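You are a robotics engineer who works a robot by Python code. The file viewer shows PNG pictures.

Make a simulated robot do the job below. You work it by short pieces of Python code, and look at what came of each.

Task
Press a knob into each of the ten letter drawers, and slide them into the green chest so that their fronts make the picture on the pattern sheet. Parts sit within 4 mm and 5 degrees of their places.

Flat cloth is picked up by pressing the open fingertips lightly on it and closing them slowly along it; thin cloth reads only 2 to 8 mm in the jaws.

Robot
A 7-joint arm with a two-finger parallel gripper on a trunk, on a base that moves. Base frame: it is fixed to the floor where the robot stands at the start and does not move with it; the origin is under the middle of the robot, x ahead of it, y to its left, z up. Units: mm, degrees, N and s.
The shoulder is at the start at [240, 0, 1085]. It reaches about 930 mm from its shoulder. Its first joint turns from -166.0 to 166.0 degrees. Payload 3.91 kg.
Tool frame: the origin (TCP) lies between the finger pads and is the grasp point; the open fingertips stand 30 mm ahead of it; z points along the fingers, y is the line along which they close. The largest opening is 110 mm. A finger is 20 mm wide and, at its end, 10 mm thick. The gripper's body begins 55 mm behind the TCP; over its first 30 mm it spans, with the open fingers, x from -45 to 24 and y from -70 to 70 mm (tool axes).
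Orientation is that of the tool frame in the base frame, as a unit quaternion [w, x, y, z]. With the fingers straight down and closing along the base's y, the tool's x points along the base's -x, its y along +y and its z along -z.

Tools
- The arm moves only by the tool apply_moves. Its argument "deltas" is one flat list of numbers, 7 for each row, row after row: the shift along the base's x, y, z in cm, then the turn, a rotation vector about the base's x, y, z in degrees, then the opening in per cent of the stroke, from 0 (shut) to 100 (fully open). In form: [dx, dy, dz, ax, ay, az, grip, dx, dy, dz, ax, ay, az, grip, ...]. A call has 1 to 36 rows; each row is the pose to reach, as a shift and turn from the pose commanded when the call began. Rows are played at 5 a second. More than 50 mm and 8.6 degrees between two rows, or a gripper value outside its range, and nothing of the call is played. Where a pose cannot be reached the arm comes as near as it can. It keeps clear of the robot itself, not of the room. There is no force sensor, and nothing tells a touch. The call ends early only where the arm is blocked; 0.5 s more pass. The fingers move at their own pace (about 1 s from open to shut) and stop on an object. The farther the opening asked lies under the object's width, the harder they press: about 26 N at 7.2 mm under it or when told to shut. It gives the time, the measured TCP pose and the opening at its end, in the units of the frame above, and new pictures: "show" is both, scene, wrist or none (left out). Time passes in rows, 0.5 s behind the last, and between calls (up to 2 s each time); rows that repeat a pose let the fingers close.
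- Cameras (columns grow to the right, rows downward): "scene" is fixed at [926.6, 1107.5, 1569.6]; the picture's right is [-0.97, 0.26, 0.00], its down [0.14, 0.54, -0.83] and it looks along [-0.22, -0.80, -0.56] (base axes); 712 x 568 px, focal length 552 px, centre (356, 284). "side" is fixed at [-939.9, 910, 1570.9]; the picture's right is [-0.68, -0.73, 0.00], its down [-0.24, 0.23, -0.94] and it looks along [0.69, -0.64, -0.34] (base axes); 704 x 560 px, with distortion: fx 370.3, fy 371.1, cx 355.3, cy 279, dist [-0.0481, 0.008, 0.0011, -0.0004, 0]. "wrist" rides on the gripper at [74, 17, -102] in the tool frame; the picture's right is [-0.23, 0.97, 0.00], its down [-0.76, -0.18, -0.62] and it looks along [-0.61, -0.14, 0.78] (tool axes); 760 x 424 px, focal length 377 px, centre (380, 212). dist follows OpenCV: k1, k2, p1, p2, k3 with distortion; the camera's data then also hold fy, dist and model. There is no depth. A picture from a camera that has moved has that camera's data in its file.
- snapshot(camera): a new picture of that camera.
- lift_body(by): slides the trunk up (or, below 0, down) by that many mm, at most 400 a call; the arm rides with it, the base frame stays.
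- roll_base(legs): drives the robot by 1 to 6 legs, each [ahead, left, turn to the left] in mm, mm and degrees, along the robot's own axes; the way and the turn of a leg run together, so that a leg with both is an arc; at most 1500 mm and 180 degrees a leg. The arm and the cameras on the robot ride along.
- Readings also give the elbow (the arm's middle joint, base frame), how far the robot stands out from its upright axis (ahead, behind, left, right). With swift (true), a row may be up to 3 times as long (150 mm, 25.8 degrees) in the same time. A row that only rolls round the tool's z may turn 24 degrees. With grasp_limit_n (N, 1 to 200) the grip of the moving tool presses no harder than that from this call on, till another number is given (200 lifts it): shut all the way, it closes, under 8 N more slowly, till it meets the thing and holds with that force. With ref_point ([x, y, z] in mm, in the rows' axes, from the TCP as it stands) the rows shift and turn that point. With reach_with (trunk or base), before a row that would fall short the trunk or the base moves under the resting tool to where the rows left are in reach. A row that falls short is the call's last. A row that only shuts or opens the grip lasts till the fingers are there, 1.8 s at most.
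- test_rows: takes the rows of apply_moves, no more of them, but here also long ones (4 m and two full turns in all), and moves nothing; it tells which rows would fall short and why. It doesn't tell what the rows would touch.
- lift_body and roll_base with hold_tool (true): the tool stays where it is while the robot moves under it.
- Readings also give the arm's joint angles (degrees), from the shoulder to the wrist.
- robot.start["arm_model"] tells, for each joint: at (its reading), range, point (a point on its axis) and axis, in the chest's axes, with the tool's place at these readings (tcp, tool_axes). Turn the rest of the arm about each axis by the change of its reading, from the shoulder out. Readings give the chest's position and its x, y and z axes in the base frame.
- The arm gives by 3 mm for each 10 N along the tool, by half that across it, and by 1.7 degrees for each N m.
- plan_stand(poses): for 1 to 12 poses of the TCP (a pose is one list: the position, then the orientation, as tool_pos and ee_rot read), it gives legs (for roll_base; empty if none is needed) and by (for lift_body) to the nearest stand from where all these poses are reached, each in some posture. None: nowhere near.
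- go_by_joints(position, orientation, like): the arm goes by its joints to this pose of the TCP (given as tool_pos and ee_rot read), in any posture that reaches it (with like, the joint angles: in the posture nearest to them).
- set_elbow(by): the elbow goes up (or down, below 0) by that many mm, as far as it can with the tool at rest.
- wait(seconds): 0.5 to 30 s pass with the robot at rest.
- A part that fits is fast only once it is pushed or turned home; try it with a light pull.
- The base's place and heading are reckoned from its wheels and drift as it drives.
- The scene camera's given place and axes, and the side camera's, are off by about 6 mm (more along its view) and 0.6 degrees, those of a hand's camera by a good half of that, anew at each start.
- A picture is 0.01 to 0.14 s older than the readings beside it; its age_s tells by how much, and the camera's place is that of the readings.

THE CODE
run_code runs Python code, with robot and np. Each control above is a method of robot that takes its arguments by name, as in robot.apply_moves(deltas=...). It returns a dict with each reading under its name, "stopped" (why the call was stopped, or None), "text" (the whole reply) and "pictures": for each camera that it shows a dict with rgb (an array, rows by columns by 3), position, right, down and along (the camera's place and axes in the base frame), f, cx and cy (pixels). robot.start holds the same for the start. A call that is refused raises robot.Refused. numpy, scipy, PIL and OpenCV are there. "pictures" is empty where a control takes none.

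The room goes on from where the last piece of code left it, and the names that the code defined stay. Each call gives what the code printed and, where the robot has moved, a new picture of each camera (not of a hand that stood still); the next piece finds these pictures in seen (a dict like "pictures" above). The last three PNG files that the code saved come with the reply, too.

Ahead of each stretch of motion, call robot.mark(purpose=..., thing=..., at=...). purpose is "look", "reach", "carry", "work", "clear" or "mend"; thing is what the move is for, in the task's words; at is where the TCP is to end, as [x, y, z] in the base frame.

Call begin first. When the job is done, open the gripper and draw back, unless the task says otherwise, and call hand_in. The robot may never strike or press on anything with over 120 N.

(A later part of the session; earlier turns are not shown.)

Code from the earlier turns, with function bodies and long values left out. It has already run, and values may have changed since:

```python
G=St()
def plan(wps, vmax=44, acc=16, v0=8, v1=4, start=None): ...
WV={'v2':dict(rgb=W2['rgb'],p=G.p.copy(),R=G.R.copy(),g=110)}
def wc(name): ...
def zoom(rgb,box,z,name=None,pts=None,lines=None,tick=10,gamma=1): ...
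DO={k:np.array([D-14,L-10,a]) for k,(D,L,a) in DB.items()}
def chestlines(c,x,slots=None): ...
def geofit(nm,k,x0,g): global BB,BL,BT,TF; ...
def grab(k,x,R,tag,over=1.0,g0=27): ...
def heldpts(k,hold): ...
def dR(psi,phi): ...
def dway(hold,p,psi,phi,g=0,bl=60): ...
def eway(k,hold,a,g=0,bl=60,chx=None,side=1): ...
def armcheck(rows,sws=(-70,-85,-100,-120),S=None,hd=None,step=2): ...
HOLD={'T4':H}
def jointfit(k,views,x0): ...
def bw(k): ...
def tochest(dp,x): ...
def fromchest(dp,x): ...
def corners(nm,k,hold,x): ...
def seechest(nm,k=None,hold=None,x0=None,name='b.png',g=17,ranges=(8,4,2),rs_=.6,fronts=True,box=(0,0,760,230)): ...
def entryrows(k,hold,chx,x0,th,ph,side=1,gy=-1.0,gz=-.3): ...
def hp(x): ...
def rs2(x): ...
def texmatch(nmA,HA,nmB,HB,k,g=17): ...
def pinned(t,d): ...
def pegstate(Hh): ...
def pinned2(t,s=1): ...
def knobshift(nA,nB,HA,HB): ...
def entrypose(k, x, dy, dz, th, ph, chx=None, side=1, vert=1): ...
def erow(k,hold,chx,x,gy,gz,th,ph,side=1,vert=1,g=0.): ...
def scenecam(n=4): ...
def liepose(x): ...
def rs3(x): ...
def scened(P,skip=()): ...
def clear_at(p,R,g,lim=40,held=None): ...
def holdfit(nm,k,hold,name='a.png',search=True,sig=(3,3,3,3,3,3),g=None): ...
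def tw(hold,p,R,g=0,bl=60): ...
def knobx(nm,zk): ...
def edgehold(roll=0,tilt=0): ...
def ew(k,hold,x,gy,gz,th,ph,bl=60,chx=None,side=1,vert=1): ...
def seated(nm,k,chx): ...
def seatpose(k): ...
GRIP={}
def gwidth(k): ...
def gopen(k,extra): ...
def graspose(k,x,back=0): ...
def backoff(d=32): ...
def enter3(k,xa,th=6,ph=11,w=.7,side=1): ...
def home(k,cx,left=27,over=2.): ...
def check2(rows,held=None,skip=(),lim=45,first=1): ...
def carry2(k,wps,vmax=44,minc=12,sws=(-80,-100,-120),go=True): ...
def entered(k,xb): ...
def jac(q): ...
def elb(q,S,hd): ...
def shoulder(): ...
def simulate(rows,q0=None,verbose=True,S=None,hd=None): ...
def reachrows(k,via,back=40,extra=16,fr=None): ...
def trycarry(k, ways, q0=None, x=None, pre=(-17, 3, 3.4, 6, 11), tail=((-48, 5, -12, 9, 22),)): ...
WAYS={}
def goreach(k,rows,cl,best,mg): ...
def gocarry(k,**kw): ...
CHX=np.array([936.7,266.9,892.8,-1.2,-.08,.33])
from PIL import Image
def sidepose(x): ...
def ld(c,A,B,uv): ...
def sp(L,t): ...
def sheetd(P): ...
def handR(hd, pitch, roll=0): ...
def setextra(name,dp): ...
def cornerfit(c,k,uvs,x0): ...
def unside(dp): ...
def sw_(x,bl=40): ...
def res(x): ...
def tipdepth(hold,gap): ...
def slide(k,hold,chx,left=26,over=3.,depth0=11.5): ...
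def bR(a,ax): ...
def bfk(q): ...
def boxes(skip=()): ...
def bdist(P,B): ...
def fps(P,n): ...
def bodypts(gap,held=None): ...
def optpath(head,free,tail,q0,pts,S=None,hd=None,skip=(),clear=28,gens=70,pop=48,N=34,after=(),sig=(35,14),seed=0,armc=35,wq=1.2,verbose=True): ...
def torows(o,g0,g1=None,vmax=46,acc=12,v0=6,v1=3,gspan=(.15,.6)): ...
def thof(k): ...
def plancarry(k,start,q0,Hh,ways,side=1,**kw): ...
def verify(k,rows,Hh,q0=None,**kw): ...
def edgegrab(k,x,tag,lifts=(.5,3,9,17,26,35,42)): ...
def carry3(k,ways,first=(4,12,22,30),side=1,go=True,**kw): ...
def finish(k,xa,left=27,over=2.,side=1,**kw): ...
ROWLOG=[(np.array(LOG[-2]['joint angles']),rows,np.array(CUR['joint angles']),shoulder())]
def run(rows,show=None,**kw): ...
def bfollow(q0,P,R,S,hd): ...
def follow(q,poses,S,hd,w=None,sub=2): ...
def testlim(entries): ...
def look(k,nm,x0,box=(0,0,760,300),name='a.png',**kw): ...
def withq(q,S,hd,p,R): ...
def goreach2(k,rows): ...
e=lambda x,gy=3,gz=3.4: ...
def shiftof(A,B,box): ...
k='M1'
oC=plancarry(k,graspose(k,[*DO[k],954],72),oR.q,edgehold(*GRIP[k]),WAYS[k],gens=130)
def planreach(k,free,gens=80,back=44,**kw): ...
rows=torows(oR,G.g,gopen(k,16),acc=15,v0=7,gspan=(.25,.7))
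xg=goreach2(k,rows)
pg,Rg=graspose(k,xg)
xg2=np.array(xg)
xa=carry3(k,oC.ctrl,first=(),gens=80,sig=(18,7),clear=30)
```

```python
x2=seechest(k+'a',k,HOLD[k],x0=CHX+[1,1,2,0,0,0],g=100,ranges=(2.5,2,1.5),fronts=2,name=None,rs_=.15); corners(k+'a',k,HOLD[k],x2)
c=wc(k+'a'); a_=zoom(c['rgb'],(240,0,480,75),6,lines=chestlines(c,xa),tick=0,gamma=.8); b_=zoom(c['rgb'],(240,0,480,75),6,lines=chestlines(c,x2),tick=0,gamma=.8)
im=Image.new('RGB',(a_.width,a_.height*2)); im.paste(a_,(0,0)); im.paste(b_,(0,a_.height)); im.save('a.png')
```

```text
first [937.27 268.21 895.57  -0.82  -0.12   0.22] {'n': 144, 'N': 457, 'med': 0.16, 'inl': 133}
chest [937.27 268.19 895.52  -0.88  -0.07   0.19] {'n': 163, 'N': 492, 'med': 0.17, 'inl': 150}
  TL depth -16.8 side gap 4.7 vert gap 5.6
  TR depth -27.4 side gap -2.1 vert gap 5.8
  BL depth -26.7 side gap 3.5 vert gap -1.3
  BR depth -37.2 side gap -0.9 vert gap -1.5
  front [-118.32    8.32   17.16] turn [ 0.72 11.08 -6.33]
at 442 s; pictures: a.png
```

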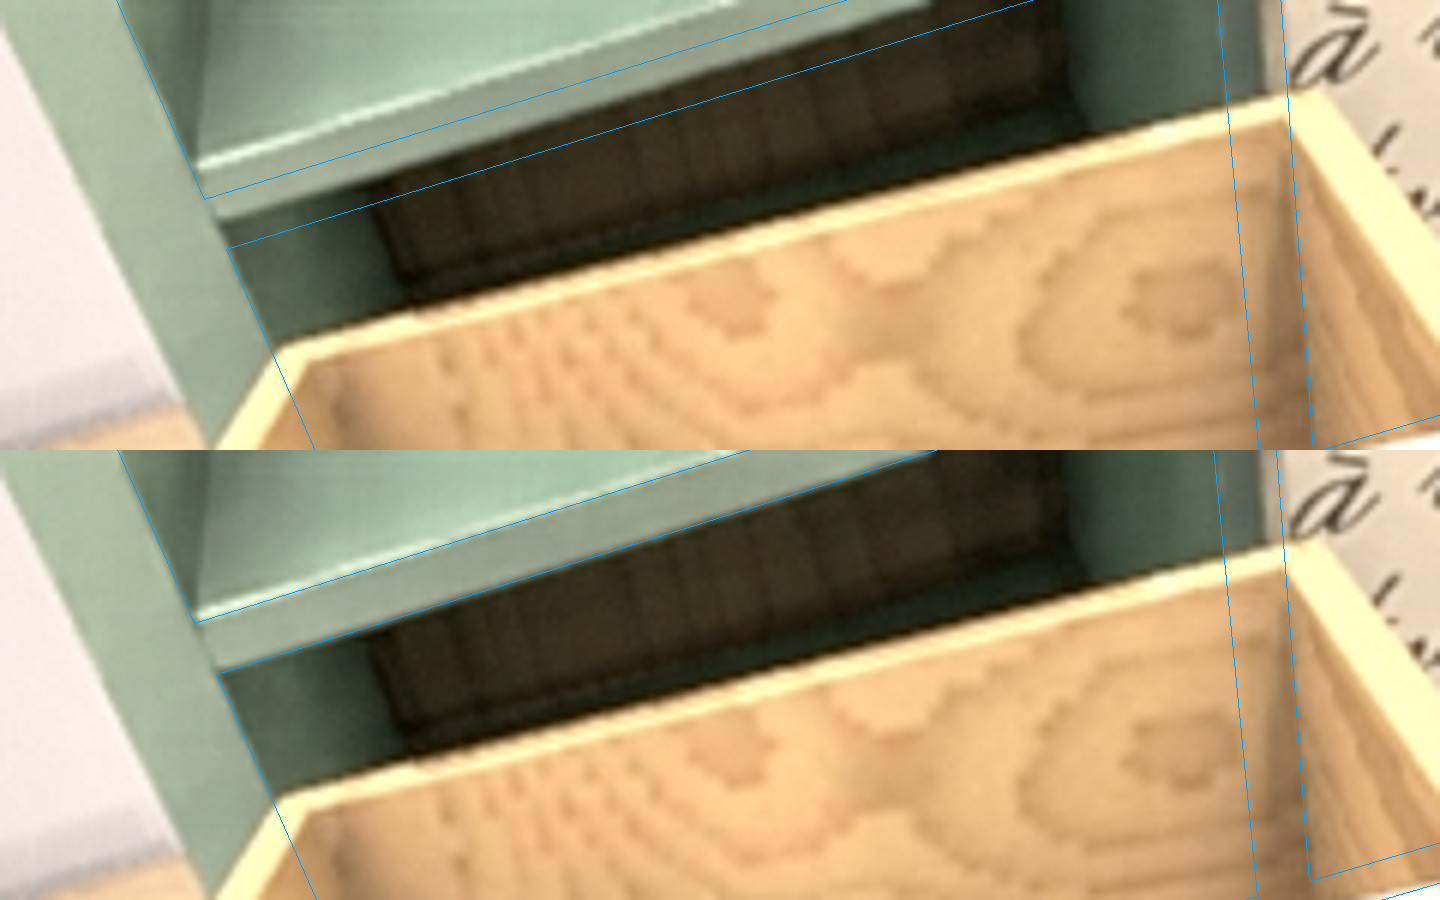

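```python
import io,contextlib,re
def bestchest(nm,k,hold,x0,g):
    out=[]
    for dz in(-2.2,0,2.2):
        f=io.StringIO()
        with contextlib.redirect_stdout(f): x=seechest(nm,k,hold,x0=x0+[0,0,dz,0,0,0],g=g,ranges=(2.8,2,1.5),fronts=2,name=None,rs_=.2)
        out.append((int(re.findall(r"'inl': (\d+)",f.getvalue())[-1]),x))
    print([(n_,x_[:3].round(1).tolist()) for n_,x_ in out]); return max(out,key=lambda t:t[0])[1]
def look(k,nm,x0,box=(0,0,760,300),name='a.png',**kw):
    HOLD[k]=holdfit(nm,k,HOLD[k],search=False,name=name); x=bestchest(nm,k,HOLD[k],x0,gwidth(k)); print('chest',x); corners(nm,k,HOLD[k],x)
    c=wc(nm); v=WV[nm]; zoom(c['rgb'],box,2,'b.png',lines=chestlines(c,x),tick=0,gamma=.8); return x
finish(k,x2+[0,.3,0,0,0,0],left=28,over=2.2)
```

```text
arm {'up': ('table', 212, 10), 'el': ('table', 189, 10), 'fo': ('table', 83, 10), 'self': ('', 74, 9)} margins [ 86.  59.  63.  51. 116.  68.  96.] step 10 end q [-69.  54.  81.  91.  48.  34.  76.] elbow [408. 161. 955.]
cx [937.1  268.01 894.71  -0.97  -0.08   0.23] {}
t 444.9 n 10 stopped None cmd [838.13 372.85 983.02] err [-1.48  0.4  -0.02] rot [-0.32 -0.05  0.26] grip 100.5 elbow [364. 135. 947.] sz 1163.5 q [-79, 53, 83, 96, 48, 39, 76]
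M1 in hand [ 0.18 -0.04  9.53] moved [ 0.01 -0.16  0.01] turned [-0.17 -0.97 -0.07] {'n': 132, 'N': 224, 'med': 0.09, 'inl': 123}
[(157, [938.0, 267.8, 892.6]), (73, [937.8, 268.1, 894.6]), (97, [937.5, 268.2, 897.1])]
chest [938.02 267.79 892.57  -1.17  -0.23   0.33]
  TL depth 10.9 side gap 0.7 vert gap 1.6
  TR depth 11.0 side gap 1.3 vert gap 1.3
  BL depth 9.9 side gap 0.8 vert gap 1.8
  BR depth 10.0 side gap 1.2 vert gap 2.1
  front [-83.53   0.22   3.26] turn [-0.18  1.12  0.03]
19 {'chest': (5, 18), 'in B1': (23, 16), 'in M2': (3, 18), 'in B2': (23, 17)}
t 450.2 n 19 stopped None cmd [903.01 371.25 981.84] err [-3.52  0.1   0.76] rot [-0.54 -0.2  -0.12] grip 82.7 elbow [408. 155. 947.] sz 1162.7 q [-69, 52, 80, 92, 48, 34, 76]
first [939.7  268.75 893.49  -0.94   0.01   0.48] {'n': 16, 'N': 52, 'med': 0.2, 'inl': 16}
chest [939.85 268.19 893.52  -0.79   0.12   0.24] {'n': 24, 'N': 86, 'med': 0.2, 'inl': 24}
M1 off its seat [ 5.72  2.38 -3.93] turn [ 0.34  7.24 -0.  ] {'n': 99, 'N': 135, 'med': 0.19, 'inl': 94} front in tool [-5.3  -2.85 35.46]
at 450 s; pictures: scene, wrist, side, b.png, a.png
```

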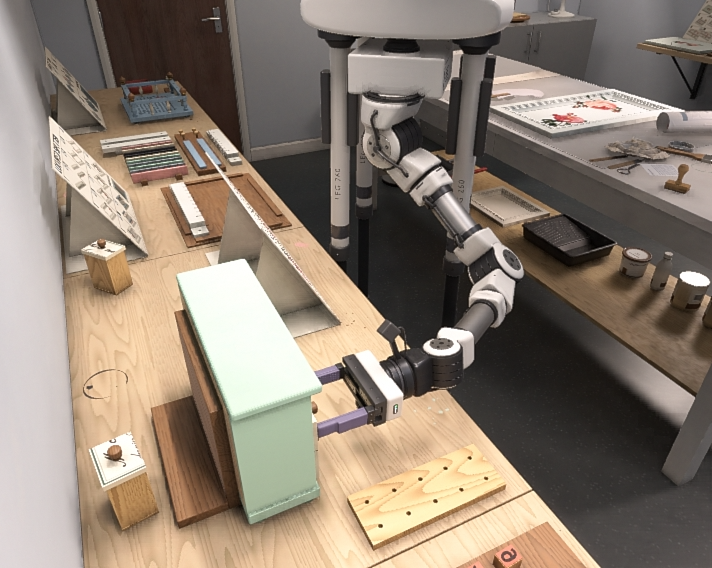

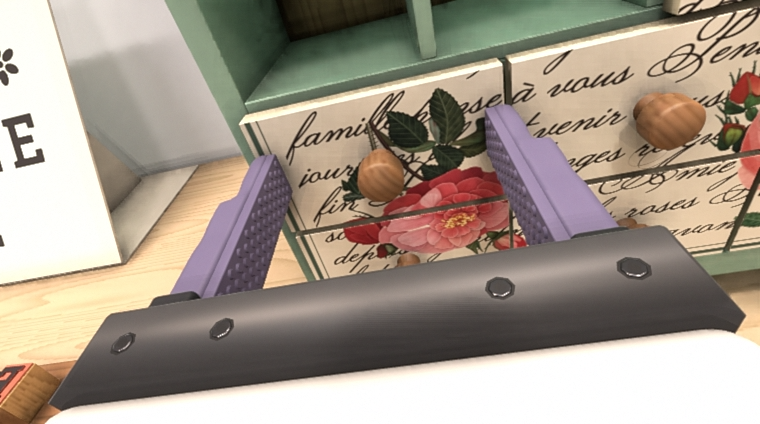

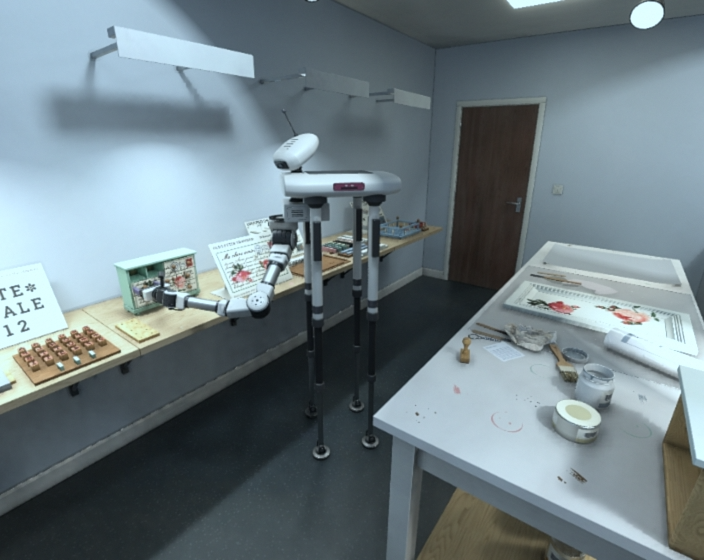

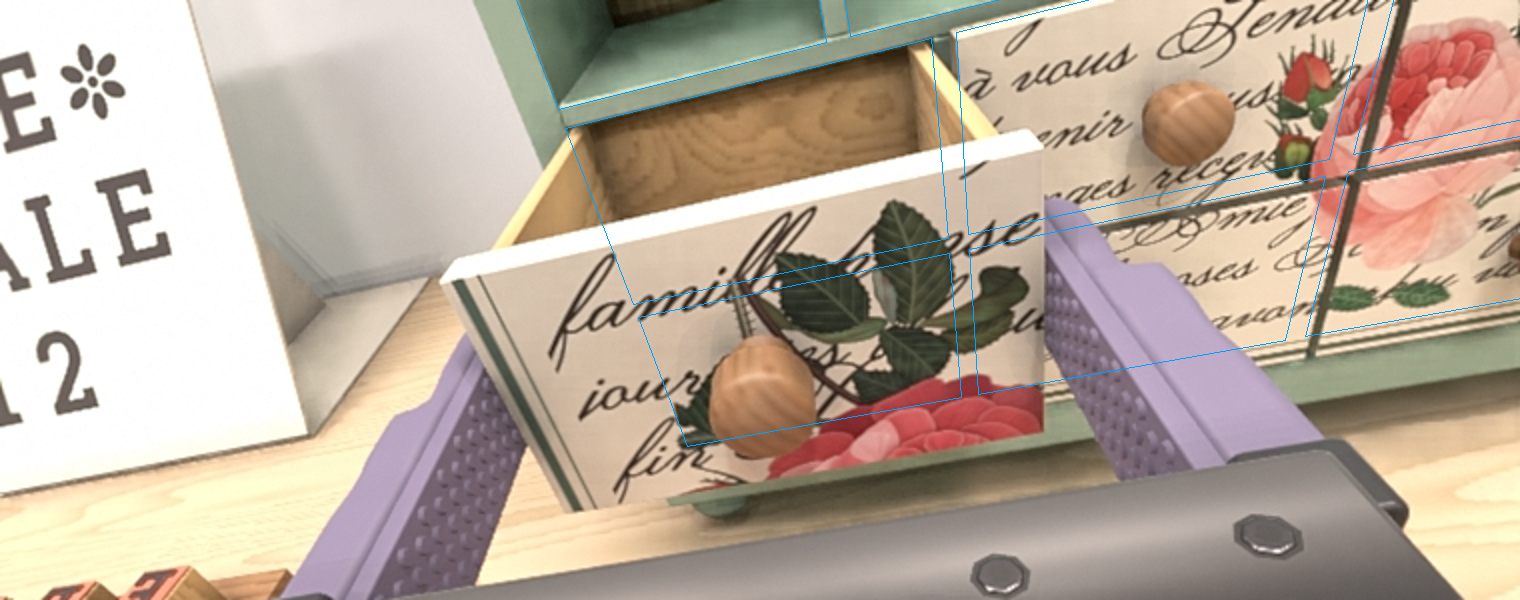

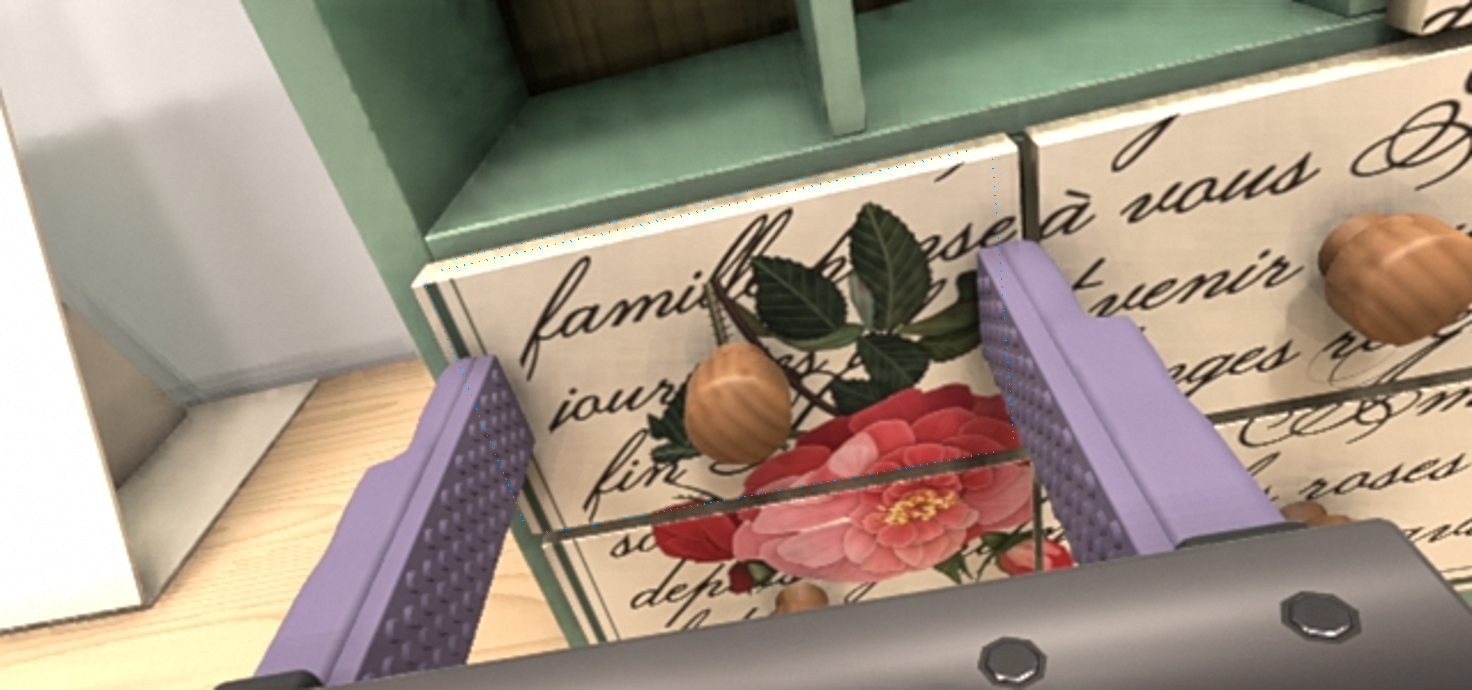

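```python
k='T2'; GRIP[k]=(0,0)
oR=planreach(k,[((830,330,1090),.08),((870,170,1240),.35),((1040,-120,1230),.75)],gens=140,armc=42); rows=torows(oR,G.g,gopen(k,16),acc=15,v0=7,gspan=(.25,.7)); print(len(rows),check2(rows,first=2)); simulate(rows+[graspose(k,[*DO[k],954])+(0,)])
WAYS[k]=[((1120,-280,1170),-130,82),((1020,-50,1270),-85,55),((850,200,1250),-35,28),((760,320,1120),-10,14)]
oC=plancarry(k,graspose(k,[*DO[k],954],42),oR.q,edgehold(*GRIP[k]),WAYS[k],gens=130,clear=30); rowsC=torows(oC,0.,acc=10,v0=5); verify(k,rowsC,edgehold(*GRIP[k]),oR.q)
print(np.array([r_[0] for r_ in rows[::2]]).round())
```

```text
{'len': 949, 'short': 0.0, 'arm': 22, 'self': 84, 'mg': array([88., 15., 42., 33., 90., 27., 75.]), 'qend': array([ 38., 102., 103.,  60.,  73.,  85.,  97.]), 'qlast': array([ 38.,  99., 105.,  61.,  74.,  82.,  96.]), 'f': 1569}
25 {'chest': (26, 5), 'in M2': (35, 2), 'in M1': (26, 2), 'in T3': (39, 5), 'sheet': (30, 10), 'T2': (20, 24)}
 arm {'up': ('sheet', 44, 25), 'el': ('sheet', 21, 25), 'fo': ('sheet', 43, 25), 'self': ('', 80, 3)} margins [88. 15. 42. 33. 89. 28. 75.] step 10 end q [ 38.  99. 105.  61.  75.  82.  96.] elbow [ 869.  -75. 1211.]
{'len': 843, 'short': 0.0, 'arm': 120, 'self': 61, 'mg': array([78., 16., 44., 28., 91., 30., 75.]), 'qend': array([-83.,  68.,  83., 108.,  50.,  45.,  59.]), 'qlast': array([-71.,  61.,  87., 107.,  57.,  22.,  59.]), 'f': 1187}
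24 {'sheet': (29, 13), 'chest': (8, 23), 'in T3': (19, 23), 'in M2': (22, 23), 'in M1': (19, 23)}
 arm {'up': ('sheet', 66, 0), 'el': ('sheet', 44, 0), 'fo': ('wall', 63, 0), 'self': ('', 59, 19)} margins [78. 16. 44. 28. 92. 30. 76.] step 10 end q [-83.  68.  83. 108.  50.  45.  59.] elbow [ 311.  153. 1031.]
[[ 896.  371.  982.]
 [ 858.  354. 1010.]
 [ 853.  298. 1078.]
 [ 875.  230. 1126.]
 [ 912.  155. 1154.]
 [ 954.   76. 1164.]
 [ 996.   -4. 1161.]
 [1036.  -82. 1149.]
 [1072. -158. 1133.]
 [1104. -229. 1112.]
 [1132. -295. 1073.]
 [1139. -311. 1019.]
 [1139. -311. 1003.]]
at 450 s; pictures: none, as the robot has not moved
```

```python
xg=goreach2(k,rows); testlim(ROWLOG[-1:])
pg,Rg=graspose(k,xg); simulate(plan([(pg,Rg,G.g)]));
```

```text
arm {'up': ('sheet', 62, 24), 'el': ('sheet', 40, 24), 'fo': ('wall', 62, 22), 'self': ('', 80, 3)} margins [88. 15. 44. 33. 91. 28. 75.] step 10 end q [ 37. 102. 103.  60.  73.  85.  96.] elbow [ 866.  -75. 1231.]
25 {'chest': (26, 5), 'in M2': (35, 2), 'in M1': (26, 2), 'in T3': (39, 5), 'sheet': (30, 10), 'T2': (20, 24)}
t 455.7 n 25 stopped None cmd [1139.39 -311.33 1003.  ] err [-0.08 -0.02  0.8 ] rot [-0.11 -0.03  0.47] grip 90.6 elbow [ 865.  -80. 1236.] sz 1160.4 q [38, 103, 105, 61, 71, 84, 96]
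({'upper': ('sheet', 66), 'elbow': ('sheet', 41), 'fore': ('wall', 59)}, 'swivel', -70, 'dist', 657, array([ 515., -115., 1160.]))
T2 seen [1138.2  -310.18 -143.5   953.68] tilt [0.17 0.03] {'n': 165, 'N': 187, 'med': 0.11, 'inl': 158}
    [-0. -1. -2. -0.  2.  1.  0.]
 arm {'up': ('sheet', 48, 3), 'el': ('sheet', 25, 3), 'fo': ('sheet', 47, 3), 'self': ('', 151, 0)} margins [127.  21.  40.  59.  91.  32.  75.] step 2 end q [ 37. 100. 107.  62.  73.  81.  97.] elbow [ 869.  -73. 1216.]
at 456 s; pictures: scene, wrist, side, a.png
```

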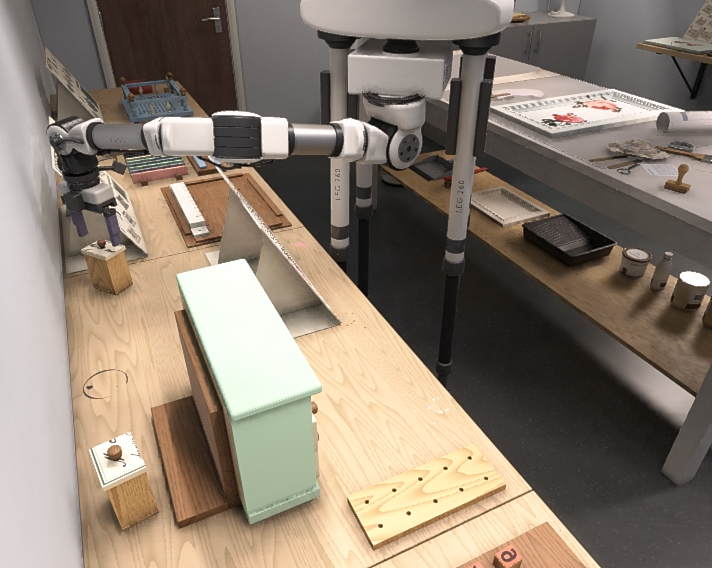

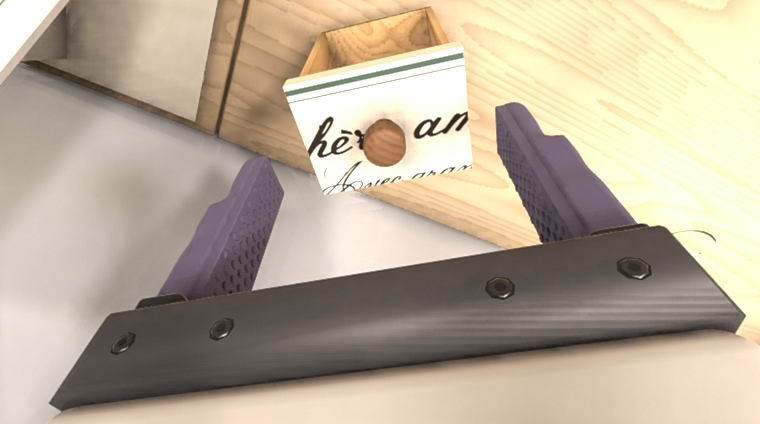

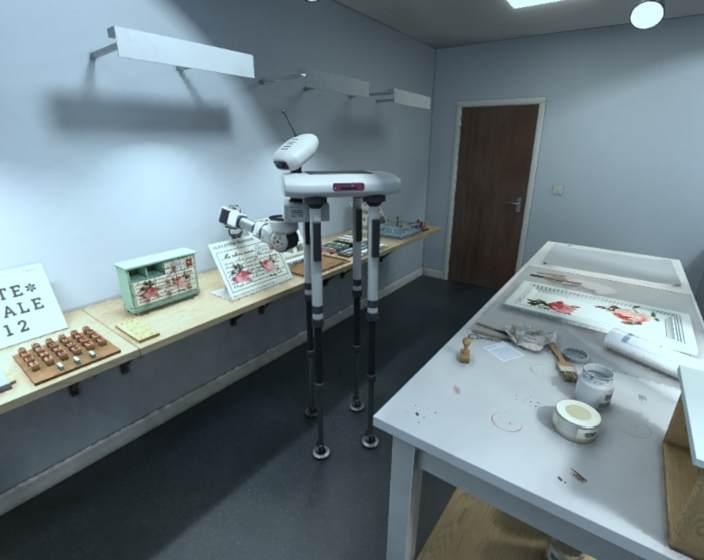

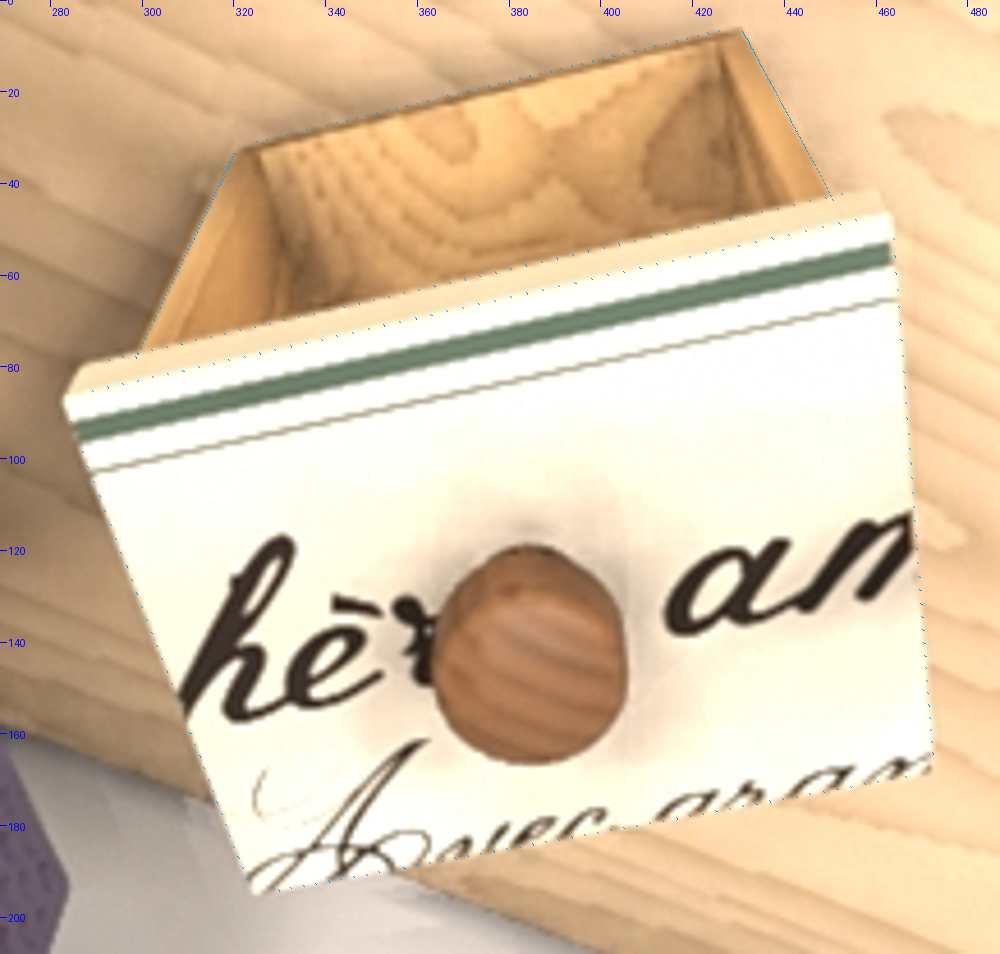

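```python
H_=edgegrab(k,xg,k+'g')
assert H_ is not None and np.linalg.norm(H_[0]-edgehold(*GRIP[k])[0])<3.5
xa=carry3(k,oC.ctrl,first=(),gens=70,sig=(18,7),clear=30); testlim(ROWLOG[-1:])
```

```text
t 459.4 n 14 stopped None cmd [1138.2  -310.18 1004.84] err [-3.    1.34  0.86] rot [-0.2  -0.16  0.44] grip 74.3 elbow [ 865.  -70. 1239.] sz 1160.4 q [37, 104, 104, 62, 71, 84, 96]
T2 in hand [-0.1  -0.02  8.25] moved [-0.1  -0.02 -0.75] turned [-0.27  0.07  0.03] {'n': 149, 'N': 189, 'med': 0.12, 'inl': 140}
{'len': 843, 'short': 0.1, 'arm': 121, 'self': 60, 'mg': array([78., 15., 43., 28., 93., 30., 75.]), 'qend': array([-84.,  69.,  84., 108.,  49.,  44.,  59.]), 'qlast': array([-72.,  62.,  87., 107.,  56.,  20.,  59.]), 'f': 1187}
24 {'sheet': (29, 13), 'chest': (8, 23), 'in T3': (19, 23), 'in M2': (22, 23), 'in M1': (19, 23)}
 arm {'up': ('sheet', 68, 0), 'el': ('sheet', 47, 0), 'fo': ('wall', 64, 0), 'self': ('', 58, 19)} margins [78. 15. 43. 28. 93. 30. 75.] step 10 end q [-84.  69.  83. 108.  49.  44.  59.] elbow [ 309.  155. 1034.]
t 464.7 n 24 stopped None cmd [ 803.27  321.58 1060.89] err [-0.69  2.24 -0.59] rot [-0.32  0.14  0.19] grip 74.3 elbow [ 307.  156. 1038.] sz 1163.2 q [-84, 69, 84, 108, 49, 43, 59]
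({'upper': ('sheet', 270), 'elbow': ('table', 312), 'fore': ('table', 205)}, 'swivel', -110, 'dist', 482, array([ 514., -115., 1163.]))
T2 in hand [0.22 0.14 8.02] moved [ 0.32  0.16 -0.23] turned [ 0.03 -0.18  0.02] {'n': 132, 'N': 189, 'med': 0.15, 'inl': 125}
[(127, [937.2, 267.4, 891.2]), (176, [937.0, 267.6, 894.0]), (176, [937.0, 267.6, 894.0])]
chest [936.99 267.55 894.04  -0.66  -0.16   0.62]
  TL depth -16.5 side gap 2.7 vert gap 4.9
  TR depth -26.9 side gap -0.0 vert gap 4.6
  BL depth -26.5 side gap 1.5 vert gap -0.6
  BR depth -36.8 side gap 1.2 vert gap -0.2
  front [-117.45   14.24   18.32] turn [ 0.55 11.21 -8.52]
    [ 0.  0. -0. -0. -0.  0.  1.]
at 465 s; pictures: scene, wrist, side, c.png, a.png, b.png
```

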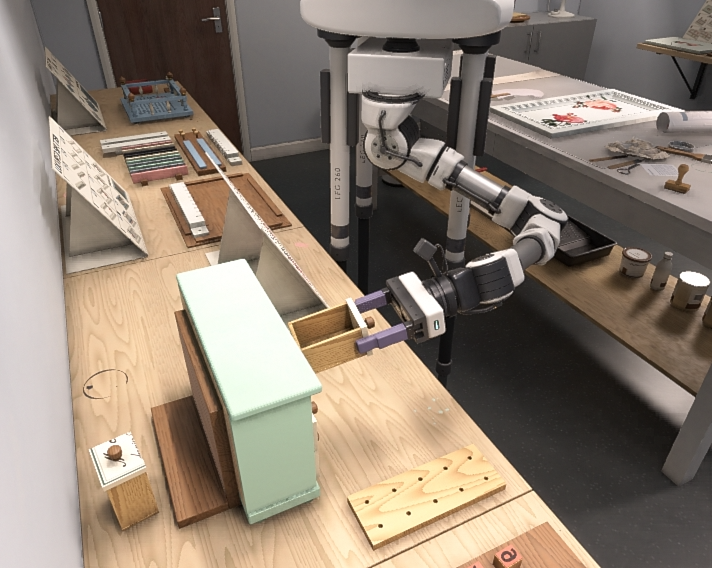

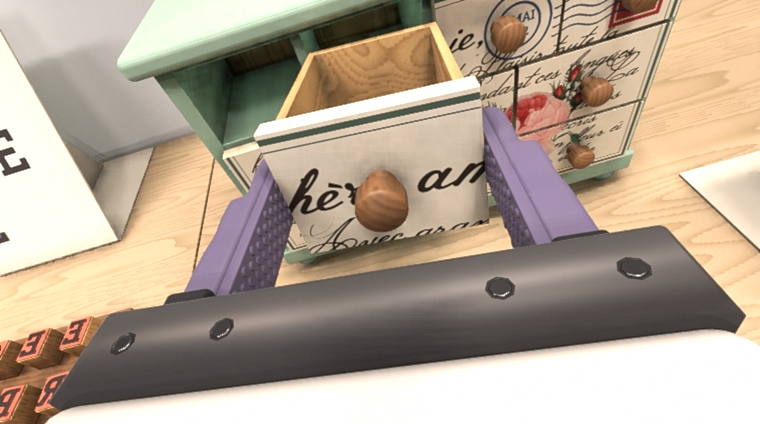

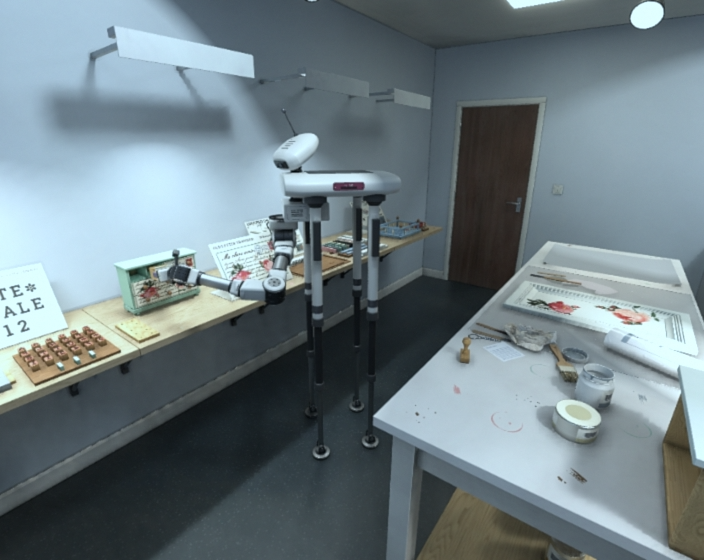

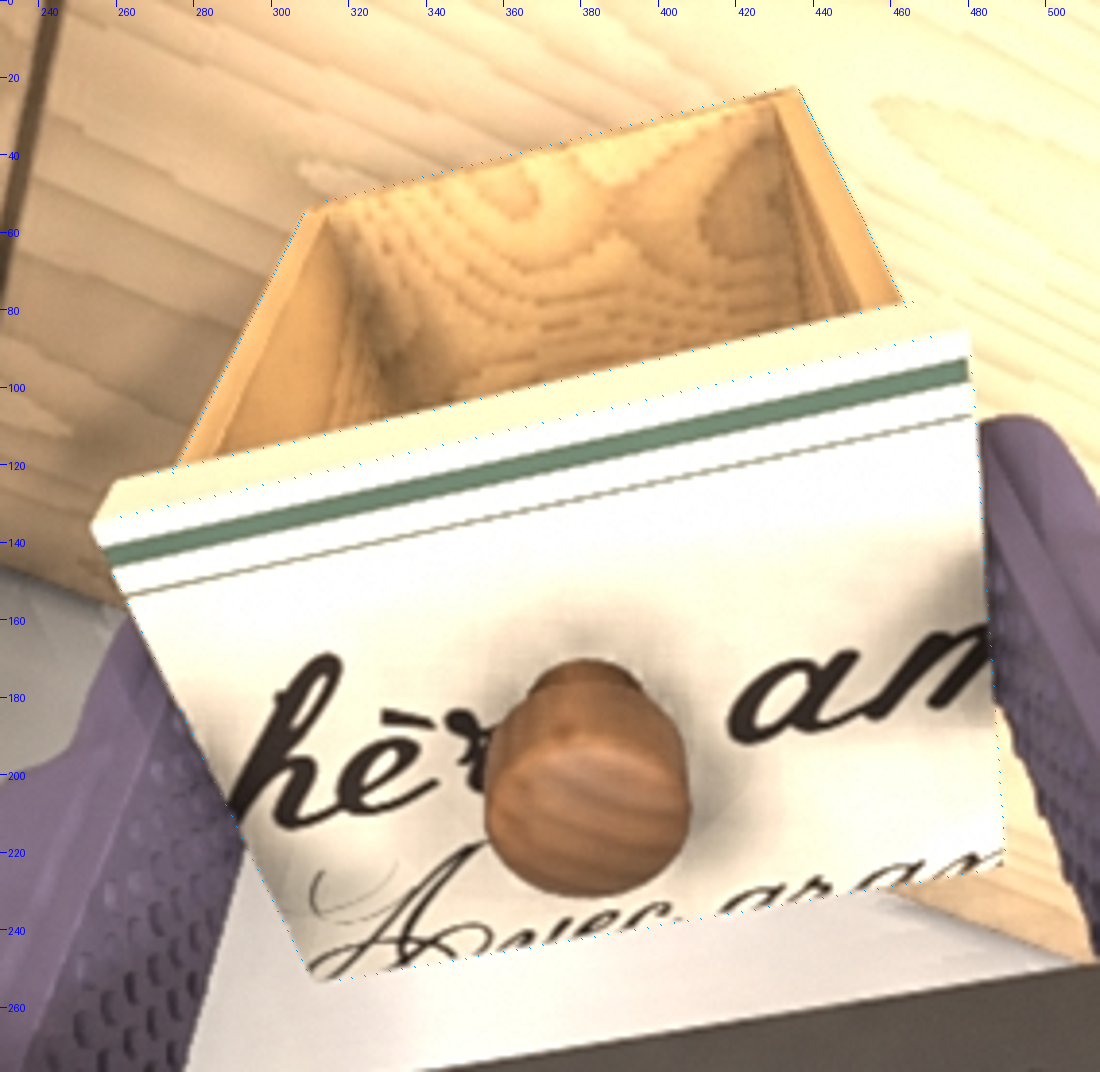

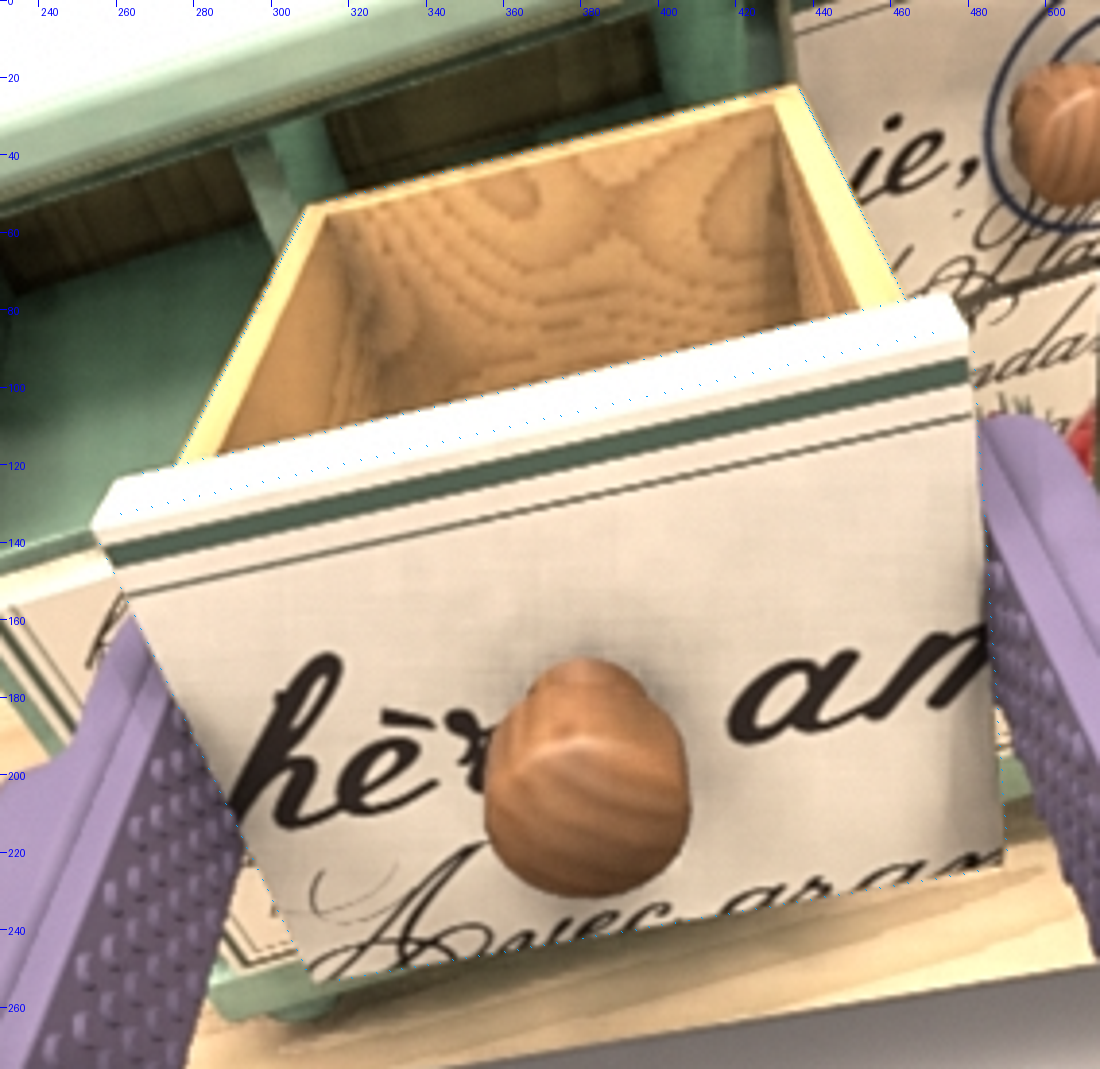

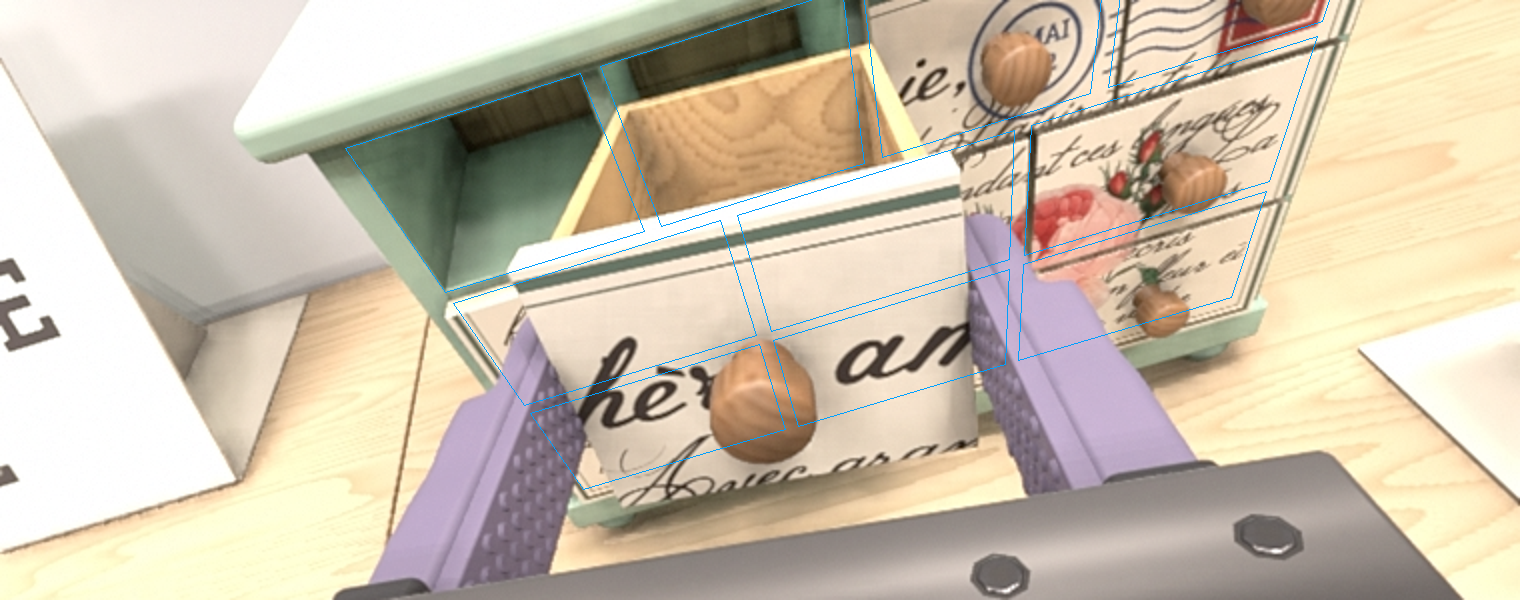

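```python
finish(k,xa+[0,.5,0,0,0,0],left=29,over=2.)
```

```text
arm {'up': ('table', 254, 10), 'el': ('table', 239, 10), 'fo': ('table', 136, 10), 'self': ('', 60, 9)} margins [ 79.  55.  59.  34. 108.  73. 110.] step 10 end q [-74.  60.  88. 109.  56.  22.  60.] elbow [368. 166. 987.]
cx [936.9  267.71 893.67  -0.82  -0.14   0.54] {}
t 467.2 n 10 stopped None cmd [ 837.97  306.6  1041.6 ] err [-0.97  0.13  0.5 ] rot [-0.54 -0.23  0.11] grip 74.3 elbow [330. 128. 973.] sz 1163.2 q [-85, 58, 88, 113, 54, 29, 62]
T2 in hand [-0.7   0.36  9.23] moved [-0.92  0.22  1.22] turned [0.54 1.09 0.13] {'n': 106, 'N': 189, 'med': 0.09, 'inl': 94}
[(164, [937.1, 268.3, 892.3]), (162, [936.6, 268.0, 892.4]), (112, [937.1, 268.7, 895.5])]
chest [937.1  268.32 892.31  -1.08  -0.14   0.43]
  TL depth 11.4 side gap 1.2 vert gap -1.0
  TR depth 12.4 side gap 0.8 vert gap -0.7
  BL depth 12.4 side gap 1.0 vert gap 4.4
  BR depth 13.3 side gap 1.0 vert gap 4.1
  front [-81.62  -1.53   1.57] turn [ 0.24 -1.09  0.81]
19 {'chest': (5, 18), 'in T3': (3, 18), 'in M2': (23, 16), 'in M1': (23, 16)}
t 472.3 n 19 stopped None cmd [ 900.99  306.49 1042.13] err [-2.03  0.64  0.37] rot [ 0.04 -0.17  0.27] grip 56.2 elbow [365. 168. 995.] sz 1163.0 q [-75, 62, 88, 109, 55, 22, 60]
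first [939.27 267.42 892.95  -1.02  -0.27   0.25] {'n': 12, 'N': 12, 'med': 0.12, 'inl': 12}
chest [939.27 267.02 892.49  -0.9   -0.21   0.15] {'n': 18, 'N': 29, 'med': 0.12, 'inl': 18}
T2 off its seat [-0.51  1.28 -1.84] turn [-0.1   0.86 -0.07] {'n': 54, 'N': 108, 'med': 0.07, 'inl': 54} front in tool [-3.97 -1.   29.32]
at 472 s; pictures: scene, wrist, side, b.png, a.png
```

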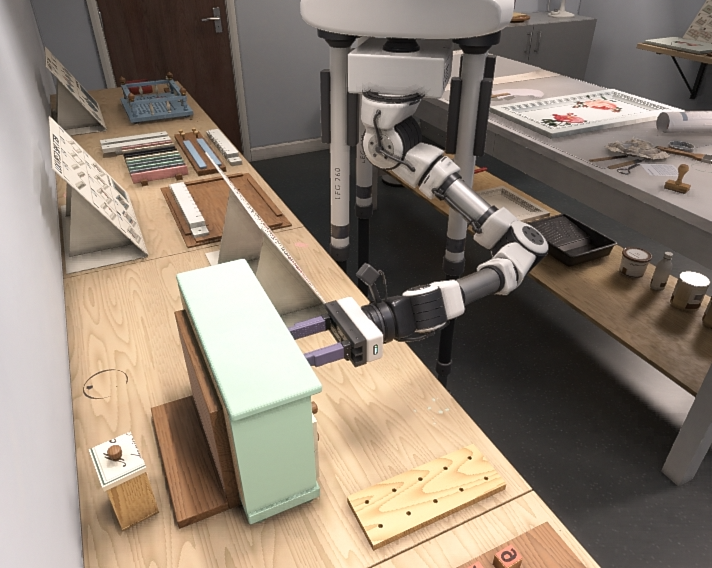

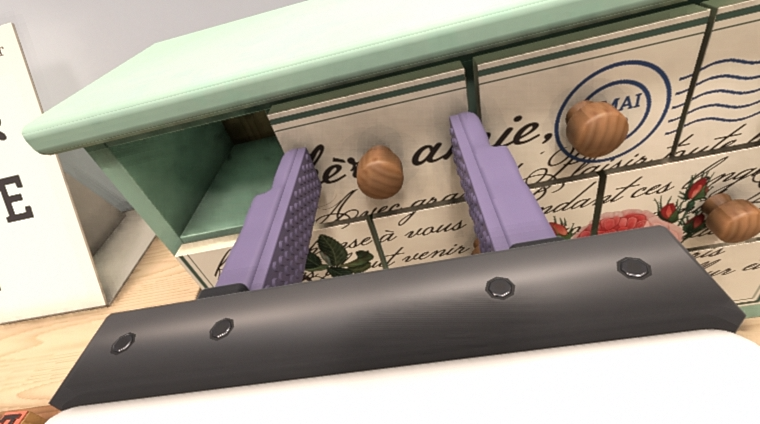

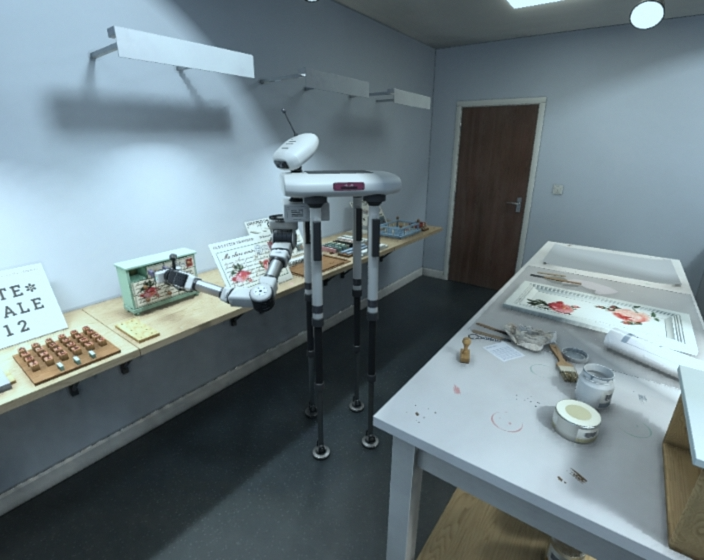

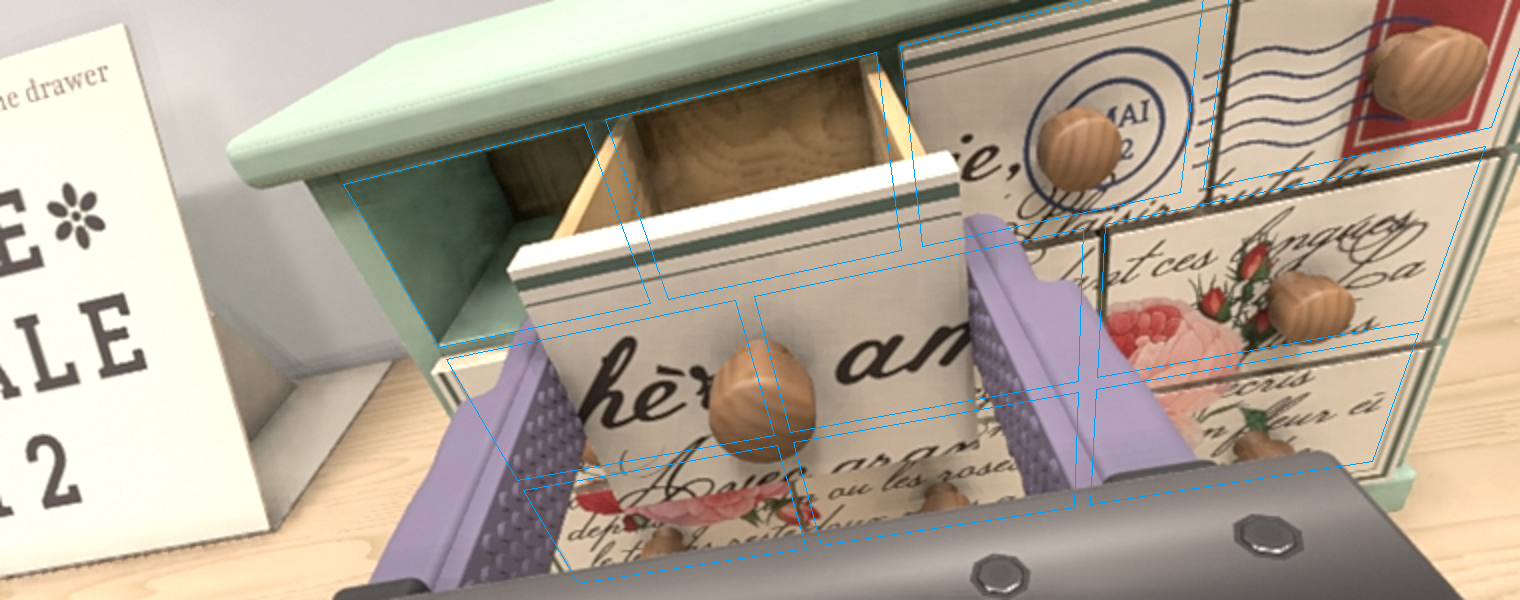

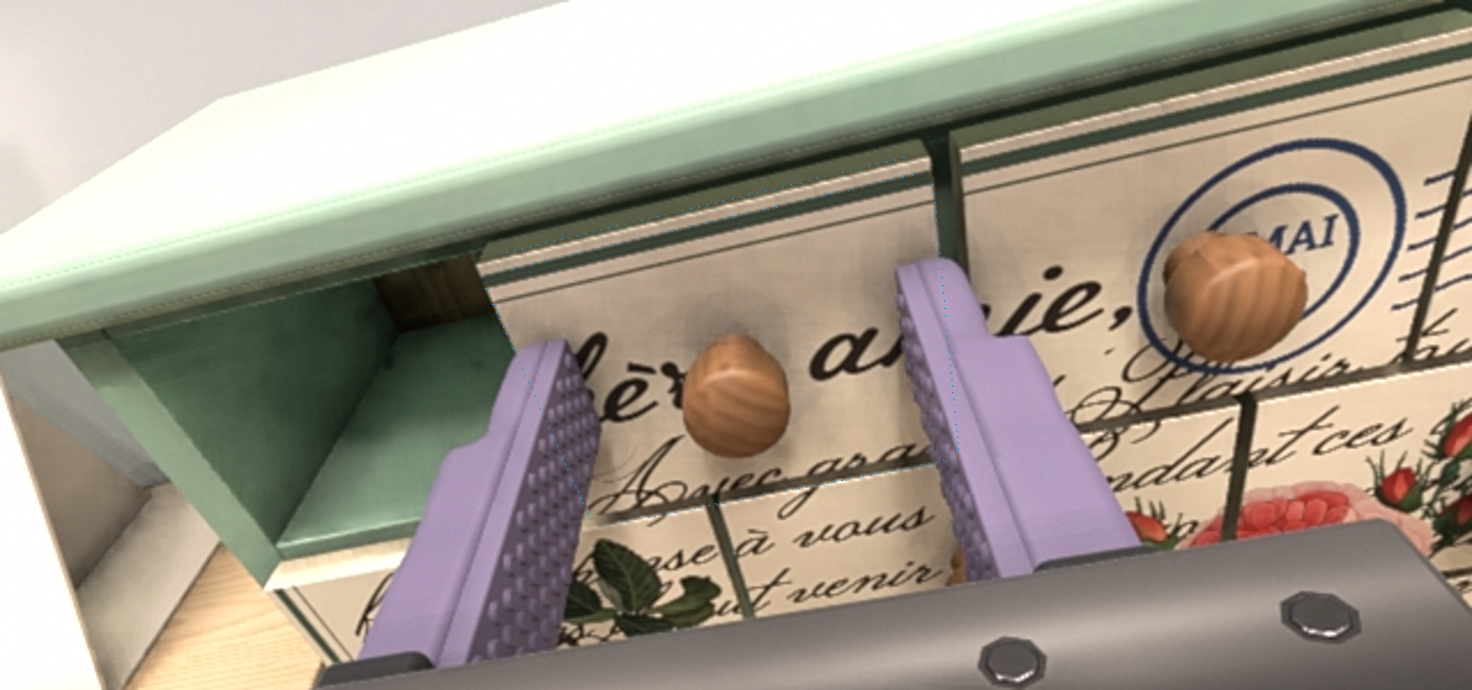

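```python
k='T1'; S0,h0=shoulder()
for tilt in(-18,-22,-26,-30):
    GRIP[k]=(0,tilt); o=[]
    for back in(0,40,100):
        p,R=graspose(k,[*DO[k],954],back); W=p-205*R[:,2]; o.append((round(np.linalg.norm(W-S0)),{a:v for a,v in clear_at(p,R,gopen(k,16),60).items() if a!=k}))
    print(tilt,o)
```

```text
-18 [(734, {'chest': 32, 'wall': 12, 'bookend': 45}), (735, {'wall': 12, 'bookend': 51}), (740, {'wall': 12})]
-22 [(721, {'chest': 19, 'wall': 21, 'bookend': 38}), (722, {'chest': 50, 'wall': 21, 'bookend': 44}), (727, {'wall': 21})]
-26 [(709, {'chest': 9, 'wall': 30, 'bookend': 28}), (709, {'chest': 39, 'wall': 30, 'bookend': 37}), (714, {'wall': 30})]
-30 [(697, {'chest': -1, 'wall': 40, 'bookend': 18}), (697, {'chest': 28, 'wall': 40, 'bookend': 30}), (701, {'chest': 56, 'wall': 40, 'bookend': 59})]
at 472 s; pictures: none, as the robot has not moved
```

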